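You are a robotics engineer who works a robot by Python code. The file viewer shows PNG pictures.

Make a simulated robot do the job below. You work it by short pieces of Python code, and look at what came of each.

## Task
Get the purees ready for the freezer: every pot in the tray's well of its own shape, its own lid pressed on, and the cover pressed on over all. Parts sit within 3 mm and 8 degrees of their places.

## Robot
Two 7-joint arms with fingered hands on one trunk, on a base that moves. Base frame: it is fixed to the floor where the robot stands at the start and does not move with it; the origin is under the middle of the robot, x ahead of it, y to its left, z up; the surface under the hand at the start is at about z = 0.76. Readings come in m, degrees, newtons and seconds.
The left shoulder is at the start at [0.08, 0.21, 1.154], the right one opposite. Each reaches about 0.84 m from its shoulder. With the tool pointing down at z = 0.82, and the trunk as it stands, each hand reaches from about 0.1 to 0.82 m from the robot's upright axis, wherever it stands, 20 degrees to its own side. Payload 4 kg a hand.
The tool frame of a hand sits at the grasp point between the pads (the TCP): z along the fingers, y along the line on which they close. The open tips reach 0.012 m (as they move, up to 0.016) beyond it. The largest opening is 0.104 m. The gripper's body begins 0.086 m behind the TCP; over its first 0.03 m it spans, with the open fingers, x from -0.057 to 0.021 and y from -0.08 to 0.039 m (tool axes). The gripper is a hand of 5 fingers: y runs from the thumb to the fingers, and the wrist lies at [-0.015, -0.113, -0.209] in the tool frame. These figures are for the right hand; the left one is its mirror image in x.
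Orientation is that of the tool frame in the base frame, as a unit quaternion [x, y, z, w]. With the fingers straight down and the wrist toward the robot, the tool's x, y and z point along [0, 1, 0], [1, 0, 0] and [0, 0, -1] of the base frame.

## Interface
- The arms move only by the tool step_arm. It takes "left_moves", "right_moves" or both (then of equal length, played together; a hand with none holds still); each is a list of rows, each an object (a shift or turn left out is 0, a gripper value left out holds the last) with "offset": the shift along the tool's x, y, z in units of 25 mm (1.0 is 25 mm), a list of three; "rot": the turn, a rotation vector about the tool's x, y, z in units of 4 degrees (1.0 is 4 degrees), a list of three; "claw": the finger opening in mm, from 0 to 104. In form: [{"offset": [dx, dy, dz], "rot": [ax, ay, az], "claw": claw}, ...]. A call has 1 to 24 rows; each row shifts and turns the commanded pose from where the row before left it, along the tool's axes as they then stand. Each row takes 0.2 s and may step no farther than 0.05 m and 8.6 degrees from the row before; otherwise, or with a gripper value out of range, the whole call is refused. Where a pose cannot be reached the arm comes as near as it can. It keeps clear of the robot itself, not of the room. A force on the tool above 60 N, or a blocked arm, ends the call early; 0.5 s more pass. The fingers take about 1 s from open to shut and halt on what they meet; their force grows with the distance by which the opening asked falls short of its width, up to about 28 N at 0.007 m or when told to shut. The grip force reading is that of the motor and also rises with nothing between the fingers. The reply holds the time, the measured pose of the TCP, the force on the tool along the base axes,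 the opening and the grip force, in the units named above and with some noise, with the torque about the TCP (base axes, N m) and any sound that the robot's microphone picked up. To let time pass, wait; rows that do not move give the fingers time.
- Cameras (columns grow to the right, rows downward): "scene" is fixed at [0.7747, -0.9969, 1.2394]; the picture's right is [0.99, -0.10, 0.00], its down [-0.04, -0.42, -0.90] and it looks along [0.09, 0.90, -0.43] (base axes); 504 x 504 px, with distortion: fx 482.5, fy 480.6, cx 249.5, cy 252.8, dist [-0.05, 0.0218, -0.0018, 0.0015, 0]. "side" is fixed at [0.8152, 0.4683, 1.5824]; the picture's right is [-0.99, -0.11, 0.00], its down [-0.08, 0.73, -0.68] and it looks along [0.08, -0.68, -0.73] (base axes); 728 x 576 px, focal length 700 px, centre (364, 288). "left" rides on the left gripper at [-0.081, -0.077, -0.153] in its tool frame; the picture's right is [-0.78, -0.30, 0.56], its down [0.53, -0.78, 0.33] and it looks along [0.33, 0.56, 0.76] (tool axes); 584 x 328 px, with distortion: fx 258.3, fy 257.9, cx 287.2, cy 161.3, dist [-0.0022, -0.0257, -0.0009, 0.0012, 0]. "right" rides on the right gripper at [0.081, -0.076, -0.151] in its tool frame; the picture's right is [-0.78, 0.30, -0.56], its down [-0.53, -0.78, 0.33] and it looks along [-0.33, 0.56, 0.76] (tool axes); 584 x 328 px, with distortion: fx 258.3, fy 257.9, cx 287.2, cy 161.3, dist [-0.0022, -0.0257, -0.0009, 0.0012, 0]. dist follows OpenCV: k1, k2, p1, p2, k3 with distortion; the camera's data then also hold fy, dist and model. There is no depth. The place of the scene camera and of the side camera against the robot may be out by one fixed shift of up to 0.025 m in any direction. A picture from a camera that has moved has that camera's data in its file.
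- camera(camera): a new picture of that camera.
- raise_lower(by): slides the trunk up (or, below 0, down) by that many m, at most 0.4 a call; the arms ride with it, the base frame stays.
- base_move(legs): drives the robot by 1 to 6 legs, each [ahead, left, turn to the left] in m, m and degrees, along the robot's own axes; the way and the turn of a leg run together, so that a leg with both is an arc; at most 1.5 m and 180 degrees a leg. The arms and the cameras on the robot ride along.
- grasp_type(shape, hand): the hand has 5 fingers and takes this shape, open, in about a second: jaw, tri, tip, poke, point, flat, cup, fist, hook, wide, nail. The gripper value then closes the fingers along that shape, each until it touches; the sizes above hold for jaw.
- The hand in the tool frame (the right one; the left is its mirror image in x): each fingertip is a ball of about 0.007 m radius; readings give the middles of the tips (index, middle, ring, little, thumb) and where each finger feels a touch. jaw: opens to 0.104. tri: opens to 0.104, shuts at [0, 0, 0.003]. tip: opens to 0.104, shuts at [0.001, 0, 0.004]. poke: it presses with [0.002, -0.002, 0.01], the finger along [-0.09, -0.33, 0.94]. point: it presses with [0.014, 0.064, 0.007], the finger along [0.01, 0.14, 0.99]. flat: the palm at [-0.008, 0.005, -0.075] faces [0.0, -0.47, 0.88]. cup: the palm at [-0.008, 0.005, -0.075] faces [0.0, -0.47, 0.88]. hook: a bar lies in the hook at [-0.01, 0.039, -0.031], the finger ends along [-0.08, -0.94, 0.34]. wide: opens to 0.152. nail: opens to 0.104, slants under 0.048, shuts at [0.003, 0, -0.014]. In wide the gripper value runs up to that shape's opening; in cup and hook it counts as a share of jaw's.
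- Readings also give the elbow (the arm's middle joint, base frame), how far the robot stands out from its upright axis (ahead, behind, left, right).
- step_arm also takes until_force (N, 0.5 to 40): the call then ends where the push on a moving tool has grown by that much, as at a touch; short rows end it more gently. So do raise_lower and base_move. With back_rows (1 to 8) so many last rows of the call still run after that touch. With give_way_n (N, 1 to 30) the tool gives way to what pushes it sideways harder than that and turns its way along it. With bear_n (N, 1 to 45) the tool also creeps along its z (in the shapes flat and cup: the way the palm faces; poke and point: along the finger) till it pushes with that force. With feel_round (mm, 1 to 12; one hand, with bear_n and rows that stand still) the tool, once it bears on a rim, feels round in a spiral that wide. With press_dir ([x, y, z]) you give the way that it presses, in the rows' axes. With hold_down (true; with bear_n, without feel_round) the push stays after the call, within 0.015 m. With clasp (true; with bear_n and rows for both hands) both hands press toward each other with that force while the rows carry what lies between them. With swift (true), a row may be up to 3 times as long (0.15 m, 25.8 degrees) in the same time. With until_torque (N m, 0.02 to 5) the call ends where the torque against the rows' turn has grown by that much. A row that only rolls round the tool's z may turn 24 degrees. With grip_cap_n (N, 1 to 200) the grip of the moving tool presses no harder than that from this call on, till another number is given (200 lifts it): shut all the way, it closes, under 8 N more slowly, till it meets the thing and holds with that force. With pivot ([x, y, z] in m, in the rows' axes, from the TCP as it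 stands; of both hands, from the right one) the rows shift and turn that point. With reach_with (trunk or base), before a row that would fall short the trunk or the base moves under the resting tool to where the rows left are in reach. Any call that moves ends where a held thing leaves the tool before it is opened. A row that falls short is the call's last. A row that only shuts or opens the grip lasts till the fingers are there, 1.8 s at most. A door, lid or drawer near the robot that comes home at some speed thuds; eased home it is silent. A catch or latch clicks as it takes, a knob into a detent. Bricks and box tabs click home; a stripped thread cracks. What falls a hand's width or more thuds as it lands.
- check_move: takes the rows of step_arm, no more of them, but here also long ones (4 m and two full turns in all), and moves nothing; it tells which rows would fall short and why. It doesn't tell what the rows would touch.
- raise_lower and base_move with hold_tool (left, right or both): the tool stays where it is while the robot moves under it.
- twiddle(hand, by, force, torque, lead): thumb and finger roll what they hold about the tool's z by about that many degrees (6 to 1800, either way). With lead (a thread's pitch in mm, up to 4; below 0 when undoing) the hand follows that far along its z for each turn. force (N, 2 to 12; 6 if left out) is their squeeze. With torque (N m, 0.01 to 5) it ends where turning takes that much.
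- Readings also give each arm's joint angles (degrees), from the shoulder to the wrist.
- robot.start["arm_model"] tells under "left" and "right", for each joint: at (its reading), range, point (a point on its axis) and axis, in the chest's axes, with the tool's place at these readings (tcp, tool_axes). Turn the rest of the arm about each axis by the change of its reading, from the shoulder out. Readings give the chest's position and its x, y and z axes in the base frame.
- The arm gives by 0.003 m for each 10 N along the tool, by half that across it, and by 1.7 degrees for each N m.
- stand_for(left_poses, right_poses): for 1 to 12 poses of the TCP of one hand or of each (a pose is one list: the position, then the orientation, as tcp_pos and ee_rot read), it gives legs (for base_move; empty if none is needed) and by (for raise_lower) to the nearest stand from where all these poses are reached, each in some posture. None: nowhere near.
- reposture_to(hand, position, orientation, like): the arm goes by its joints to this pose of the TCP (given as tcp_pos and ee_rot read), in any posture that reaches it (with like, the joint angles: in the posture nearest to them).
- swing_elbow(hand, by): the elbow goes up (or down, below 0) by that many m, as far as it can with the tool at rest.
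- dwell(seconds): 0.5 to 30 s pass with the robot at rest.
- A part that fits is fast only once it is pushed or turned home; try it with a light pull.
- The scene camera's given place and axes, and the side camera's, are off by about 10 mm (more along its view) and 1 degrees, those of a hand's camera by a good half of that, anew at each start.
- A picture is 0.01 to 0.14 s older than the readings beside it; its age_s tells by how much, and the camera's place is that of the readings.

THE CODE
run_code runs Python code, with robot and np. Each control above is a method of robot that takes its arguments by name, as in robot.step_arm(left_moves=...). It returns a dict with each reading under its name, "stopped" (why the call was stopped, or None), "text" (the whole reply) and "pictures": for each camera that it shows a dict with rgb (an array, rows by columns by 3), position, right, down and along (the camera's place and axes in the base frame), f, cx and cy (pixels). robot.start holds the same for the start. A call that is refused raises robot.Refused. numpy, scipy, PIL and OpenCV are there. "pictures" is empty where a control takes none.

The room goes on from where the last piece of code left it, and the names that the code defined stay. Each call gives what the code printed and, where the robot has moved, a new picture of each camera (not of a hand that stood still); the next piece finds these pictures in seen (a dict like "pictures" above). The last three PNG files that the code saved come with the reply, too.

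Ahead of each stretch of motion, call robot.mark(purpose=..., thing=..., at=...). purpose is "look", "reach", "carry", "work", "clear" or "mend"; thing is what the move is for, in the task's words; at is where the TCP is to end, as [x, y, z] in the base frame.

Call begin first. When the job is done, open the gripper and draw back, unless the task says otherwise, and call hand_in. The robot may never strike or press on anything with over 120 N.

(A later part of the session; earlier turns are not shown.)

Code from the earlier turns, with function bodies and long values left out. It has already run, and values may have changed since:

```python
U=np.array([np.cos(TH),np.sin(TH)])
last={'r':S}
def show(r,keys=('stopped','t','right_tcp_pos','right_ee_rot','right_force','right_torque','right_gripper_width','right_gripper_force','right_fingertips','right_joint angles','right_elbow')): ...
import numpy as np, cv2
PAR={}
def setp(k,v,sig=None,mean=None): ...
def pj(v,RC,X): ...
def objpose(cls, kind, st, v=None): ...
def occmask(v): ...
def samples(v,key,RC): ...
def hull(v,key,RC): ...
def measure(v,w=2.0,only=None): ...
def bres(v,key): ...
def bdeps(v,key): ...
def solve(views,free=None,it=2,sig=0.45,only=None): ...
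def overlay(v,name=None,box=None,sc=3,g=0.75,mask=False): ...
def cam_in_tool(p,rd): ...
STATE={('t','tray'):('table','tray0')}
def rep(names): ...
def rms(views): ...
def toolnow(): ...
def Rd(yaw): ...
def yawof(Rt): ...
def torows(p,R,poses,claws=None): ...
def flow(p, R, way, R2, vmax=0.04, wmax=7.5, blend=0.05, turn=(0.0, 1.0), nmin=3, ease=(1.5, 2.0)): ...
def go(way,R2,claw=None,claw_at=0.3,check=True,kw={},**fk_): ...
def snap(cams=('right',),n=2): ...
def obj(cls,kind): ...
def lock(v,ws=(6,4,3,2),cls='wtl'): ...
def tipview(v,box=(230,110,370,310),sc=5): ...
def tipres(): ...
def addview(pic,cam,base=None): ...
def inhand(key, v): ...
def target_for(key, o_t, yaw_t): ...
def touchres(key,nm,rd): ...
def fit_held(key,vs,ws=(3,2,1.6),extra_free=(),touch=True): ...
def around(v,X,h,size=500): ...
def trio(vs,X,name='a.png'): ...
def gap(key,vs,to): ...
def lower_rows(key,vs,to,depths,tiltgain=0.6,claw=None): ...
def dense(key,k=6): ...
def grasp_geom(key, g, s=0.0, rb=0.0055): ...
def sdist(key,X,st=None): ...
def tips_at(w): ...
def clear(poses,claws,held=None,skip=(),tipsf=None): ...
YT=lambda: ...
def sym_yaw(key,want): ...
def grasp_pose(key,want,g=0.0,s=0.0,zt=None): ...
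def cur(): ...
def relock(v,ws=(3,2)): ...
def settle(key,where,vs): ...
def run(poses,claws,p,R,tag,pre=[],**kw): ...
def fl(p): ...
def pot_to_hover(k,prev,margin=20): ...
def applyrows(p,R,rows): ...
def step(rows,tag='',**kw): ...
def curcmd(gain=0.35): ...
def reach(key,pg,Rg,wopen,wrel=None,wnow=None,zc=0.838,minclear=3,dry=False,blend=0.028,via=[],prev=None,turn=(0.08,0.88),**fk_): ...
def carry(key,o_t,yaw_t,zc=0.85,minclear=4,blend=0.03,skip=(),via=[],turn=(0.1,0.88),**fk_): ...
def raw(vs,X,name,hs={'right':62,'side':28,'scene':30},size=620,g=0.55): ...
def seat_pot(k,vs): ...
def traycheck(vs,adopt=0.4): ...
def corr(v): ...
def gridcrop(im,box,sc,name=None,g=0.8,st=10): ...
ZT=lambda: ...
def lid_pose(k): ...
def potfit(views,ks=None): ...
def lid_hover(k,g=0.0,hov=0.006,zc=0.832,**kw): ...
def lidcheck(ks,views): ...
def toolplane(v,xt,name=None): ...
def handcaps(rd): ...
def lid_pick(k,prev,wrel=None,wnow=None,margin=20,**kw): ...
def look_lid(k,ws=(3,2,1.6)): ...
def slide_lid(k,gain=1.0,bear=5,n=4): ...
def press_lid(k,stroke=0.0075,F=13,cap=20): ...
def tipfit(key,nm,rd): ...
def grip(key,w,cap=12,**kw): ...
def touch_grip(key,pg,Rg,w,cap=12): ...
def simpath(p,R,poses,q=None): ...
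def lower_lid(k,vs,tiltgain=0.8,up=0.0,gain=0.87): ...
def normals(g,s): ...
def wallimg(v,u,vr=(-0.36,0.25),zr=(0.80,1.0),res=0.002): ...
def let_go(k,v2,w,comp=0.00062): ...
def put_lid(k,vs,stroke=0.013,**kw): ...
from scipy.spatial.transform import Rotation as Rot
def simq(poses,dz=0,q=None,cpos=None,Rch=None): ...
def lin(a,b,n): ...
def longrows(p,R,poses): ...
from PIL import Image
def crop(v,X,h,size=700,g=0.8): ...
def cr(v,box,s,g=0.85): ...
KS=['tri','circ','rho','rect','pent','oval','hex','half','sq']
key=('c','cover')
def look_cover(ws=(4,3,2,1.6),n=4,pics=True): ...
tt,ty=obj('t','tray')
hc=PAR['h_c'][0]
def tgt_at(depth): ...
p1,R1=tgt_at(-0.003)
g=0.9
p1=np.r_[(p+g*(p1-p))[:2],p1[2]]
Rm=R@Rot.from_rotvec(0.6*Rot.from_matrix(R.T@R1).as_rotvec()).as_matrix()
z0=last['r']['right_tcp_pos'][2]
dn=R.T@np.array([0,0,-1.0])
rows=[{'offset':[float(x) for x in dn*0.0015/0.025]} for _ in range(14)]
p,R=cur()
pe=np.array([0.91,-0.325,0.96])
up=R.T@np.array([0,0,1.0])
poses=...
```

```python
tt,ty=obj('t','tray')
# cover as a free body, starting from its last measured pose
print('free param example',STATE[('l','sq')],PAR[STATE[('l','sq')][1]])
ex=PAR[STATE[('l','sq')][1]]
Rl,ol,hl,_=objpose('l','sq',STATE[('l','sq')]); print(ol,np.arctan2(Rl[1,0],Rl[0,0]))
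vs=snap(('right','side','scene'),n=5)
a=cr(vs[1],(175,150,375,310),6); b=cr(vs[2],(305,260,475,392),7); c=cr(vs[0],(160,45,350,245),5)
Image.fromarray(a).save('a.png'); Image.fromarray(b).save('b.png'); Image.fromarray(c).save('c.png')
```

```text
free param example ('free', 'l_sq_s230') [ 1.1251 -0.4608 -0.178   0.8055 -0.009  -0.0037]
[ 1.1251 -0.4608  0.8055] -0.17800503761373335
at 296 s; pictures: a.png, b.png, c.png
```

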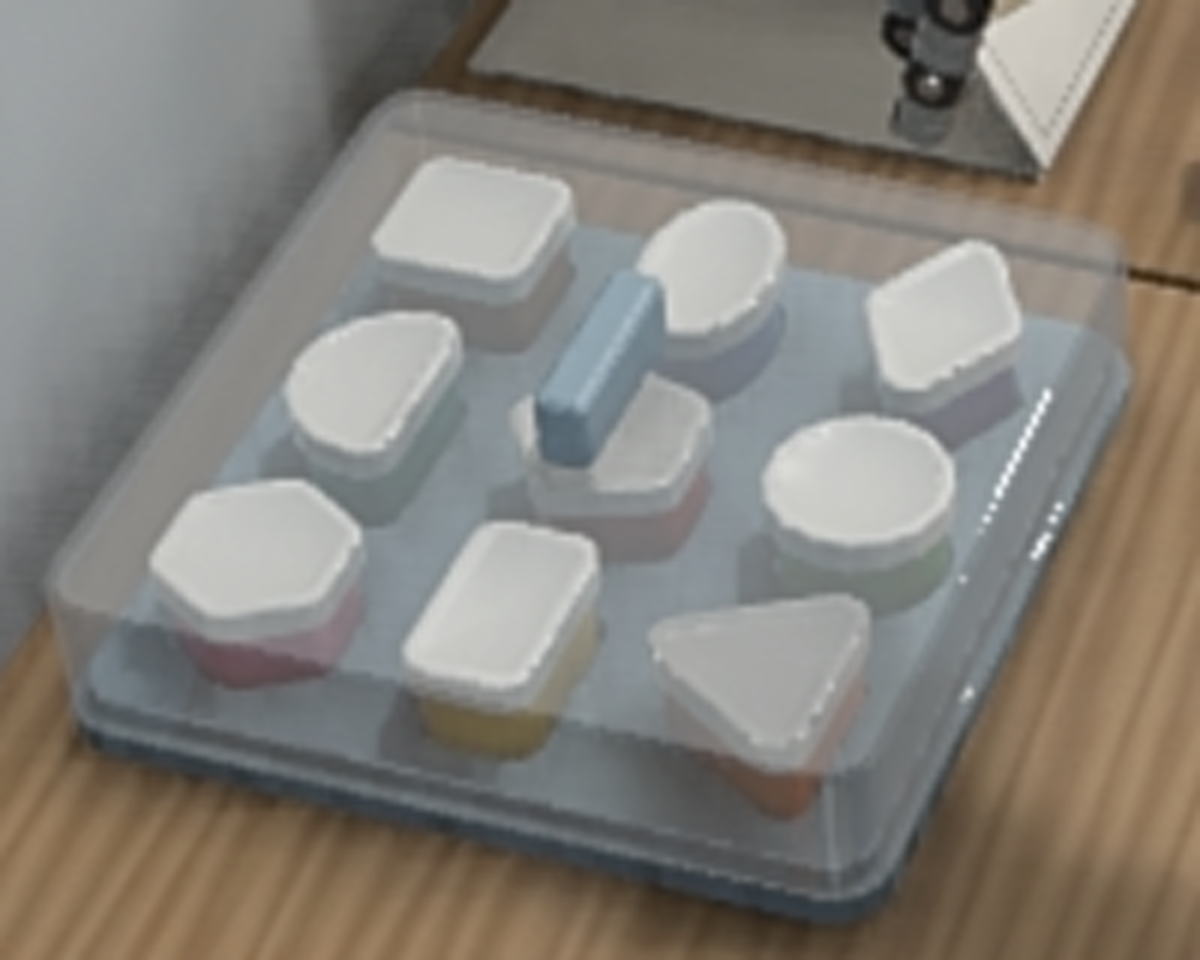

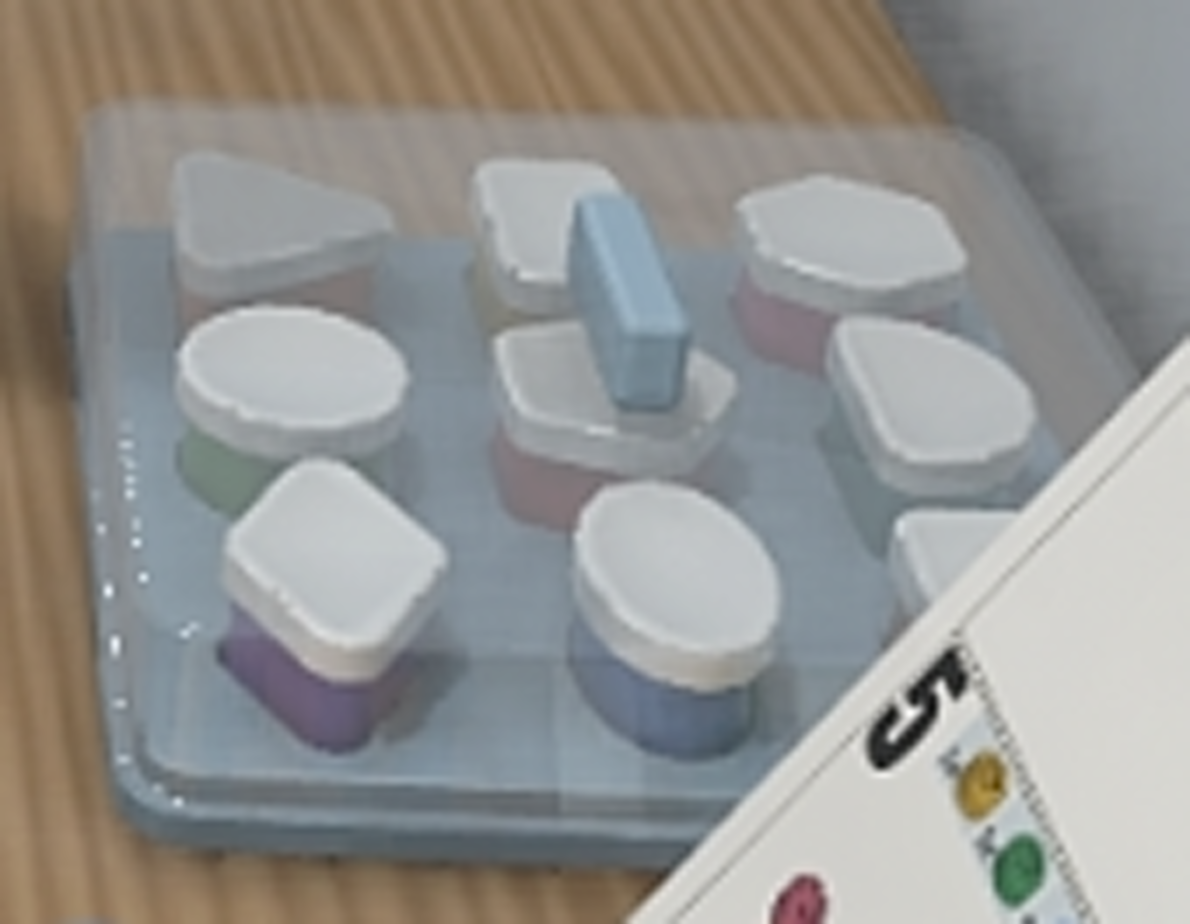

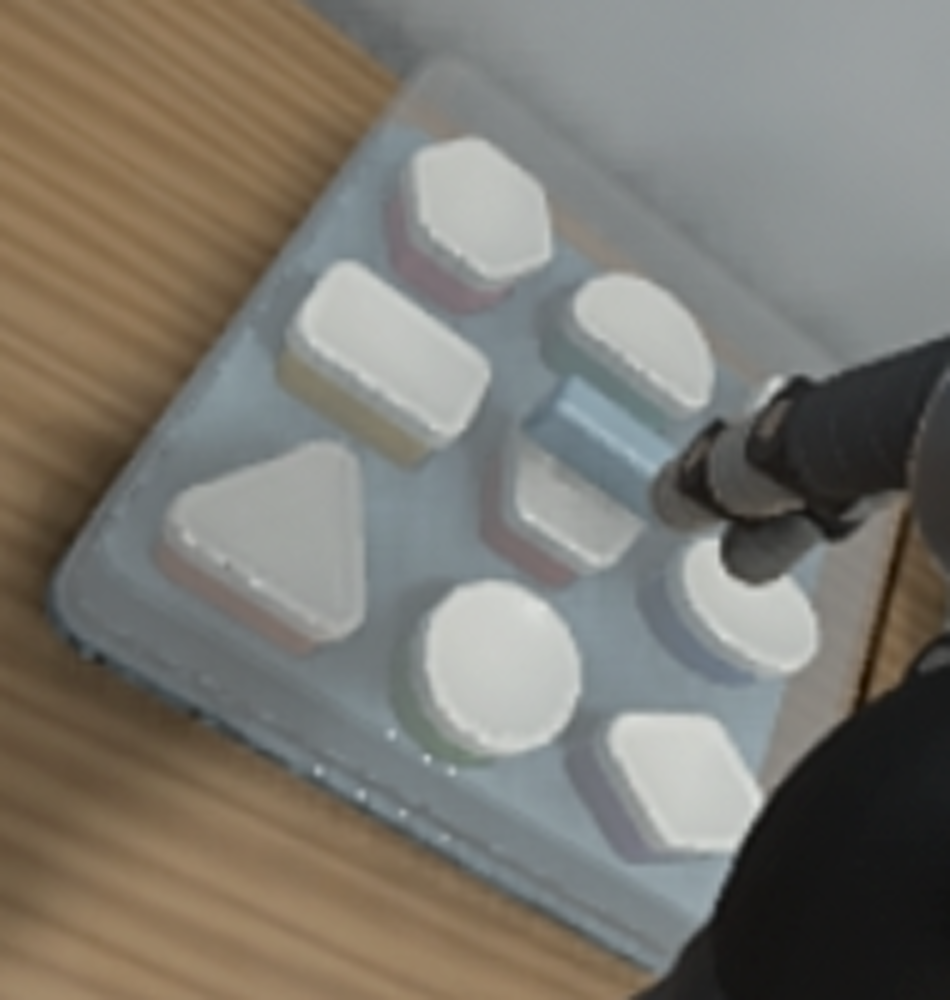

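```python
rt=vs[0]; jn='jit%d'%rt['id']
tk=STATE[('t','tray')][1]
old=PAR[tk].copy()
setp('tray_end',old+np.r_[0.0015*U[:2],0],np.array([0.003,0.003,0.02]))
setp('c_end',np.array([tt[0]+0.0015,tt[1],ty,tt[2]-0.0055+PAR['h_c'][0],0,0.]),np.array([0.004,0.004,0.03,0.004,0.03,0.03]))
lk={}
for k in KS:
    nm=STATE[('l',k)][1]
    setp('l_%s_end'%k,PAR[nm]+np.r_[0.0015*U[:2],0,0,0,0],np.array([0.002,0.002,0.03,0.002,0.02,0.02])); lk[('l',k)]=('free','l_%s_end'%k)
for w in (3,2,1.6):
    for v in vs:
        v['objs']=dict(lk); v['objs'][('t','tray')]=('table','tray_end'); v['blk']={}; measure(v,w); b=dict(v['blk'])
        v['objs']={key:('free','c_end')}; v['blk']={}; measure(v,w); v['blk'].update(b)
        v['objs'].update(lk); v['objs'][('t','tray')]=('table','tray_end')
    solve(vs,free=['tray_end','c_end',jn]+[s[1] for s in lk.values()])
rms(vs)
T=PAR['tray_end']; C=PAR['c_end']
print('tray moved mm',np.round((T-old)[:2]*1000,1),'deg',np.degrees(T[2]-old[2]).round(2),' from first pose mm',np.round((T-PAR['tray0'])[:2]*1000,1))
print('cover off tray mm',np.round((C-np.r_[T,0,0,0])[:2]*1000,1),'yaw',np.degrees(C[2]-T[2]).round(2),'rim below raised top mm',round((tt[2]-(C[3]-PAR['h_c'][0]))*1000,1),'tilt',np.degrees(C[4:]).round(2))
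for k in KS:
    a=PAR['l_%s_end'%k]; b=PAR[STATE[('l',k)][1]]
    print(k,'moved rel. tray mm',np.round(((a-b)[:2]-(T-old)[:2])*1000,1),'top z',round(a[3],4),'tilt',np.degrees(a[4:]).round(1))
```

```text
256 right {'t': 0.22, 'l': 0.31, 'c': 0.73}
257 side {'t': 0.28, 'l': 0.32, 'c': 0.83}
258 scene {'t': 0.61, 'l': 0.37, 'c': 0.52}
tray moved mm [ 1.8 -0.9] deg -0.16  from first pose mm [ 2.5 -0.6]
cover off tray mm [-0.5  0.5] yaw -0.17 rim below raised top mm 5.2 tilt [-0.26  0.07]
tri moved rel. tray mm [-0.1 -0.1] top z 0.8052 tilt [ 0.1 -0.2]
circ moved rel. tray mm [-0.   0.3] top z 0.8053 tilt [ 0.  -0.5]
rho moved rel. tray mm [-0.4  0.5] top z 0.805 tilt [ 0.3 -0.8]
rect moved rel. tray mm [-0.1  0.1] top z 0.8055 tilt [-0.2 -0.9]
pent moved rel. tray mm [-0.4 -0.1] top z 0.805 tilt [-0.1 -0.3]
oval moved rel. tray mm [-0.5  0.1] top z 0.8051 tilt [ 0.3 -1. ]
hex moved rel. tray mm [ 0.1 -0.4] top z 0.8054 tilt [-0.2 -0.7]
half moved rel. tray mm [-0.6 -0.3] top z 0.8055 tilt [-0.1 -0.4]
sq moved rel. tray mm [-0.4  0.1] top z 0.8055 tilt [-0.7 -0.2]
at 296 s; pictures: none, as the robot has not moved
```

Request:
hand_in()

```text
Handed in.
```

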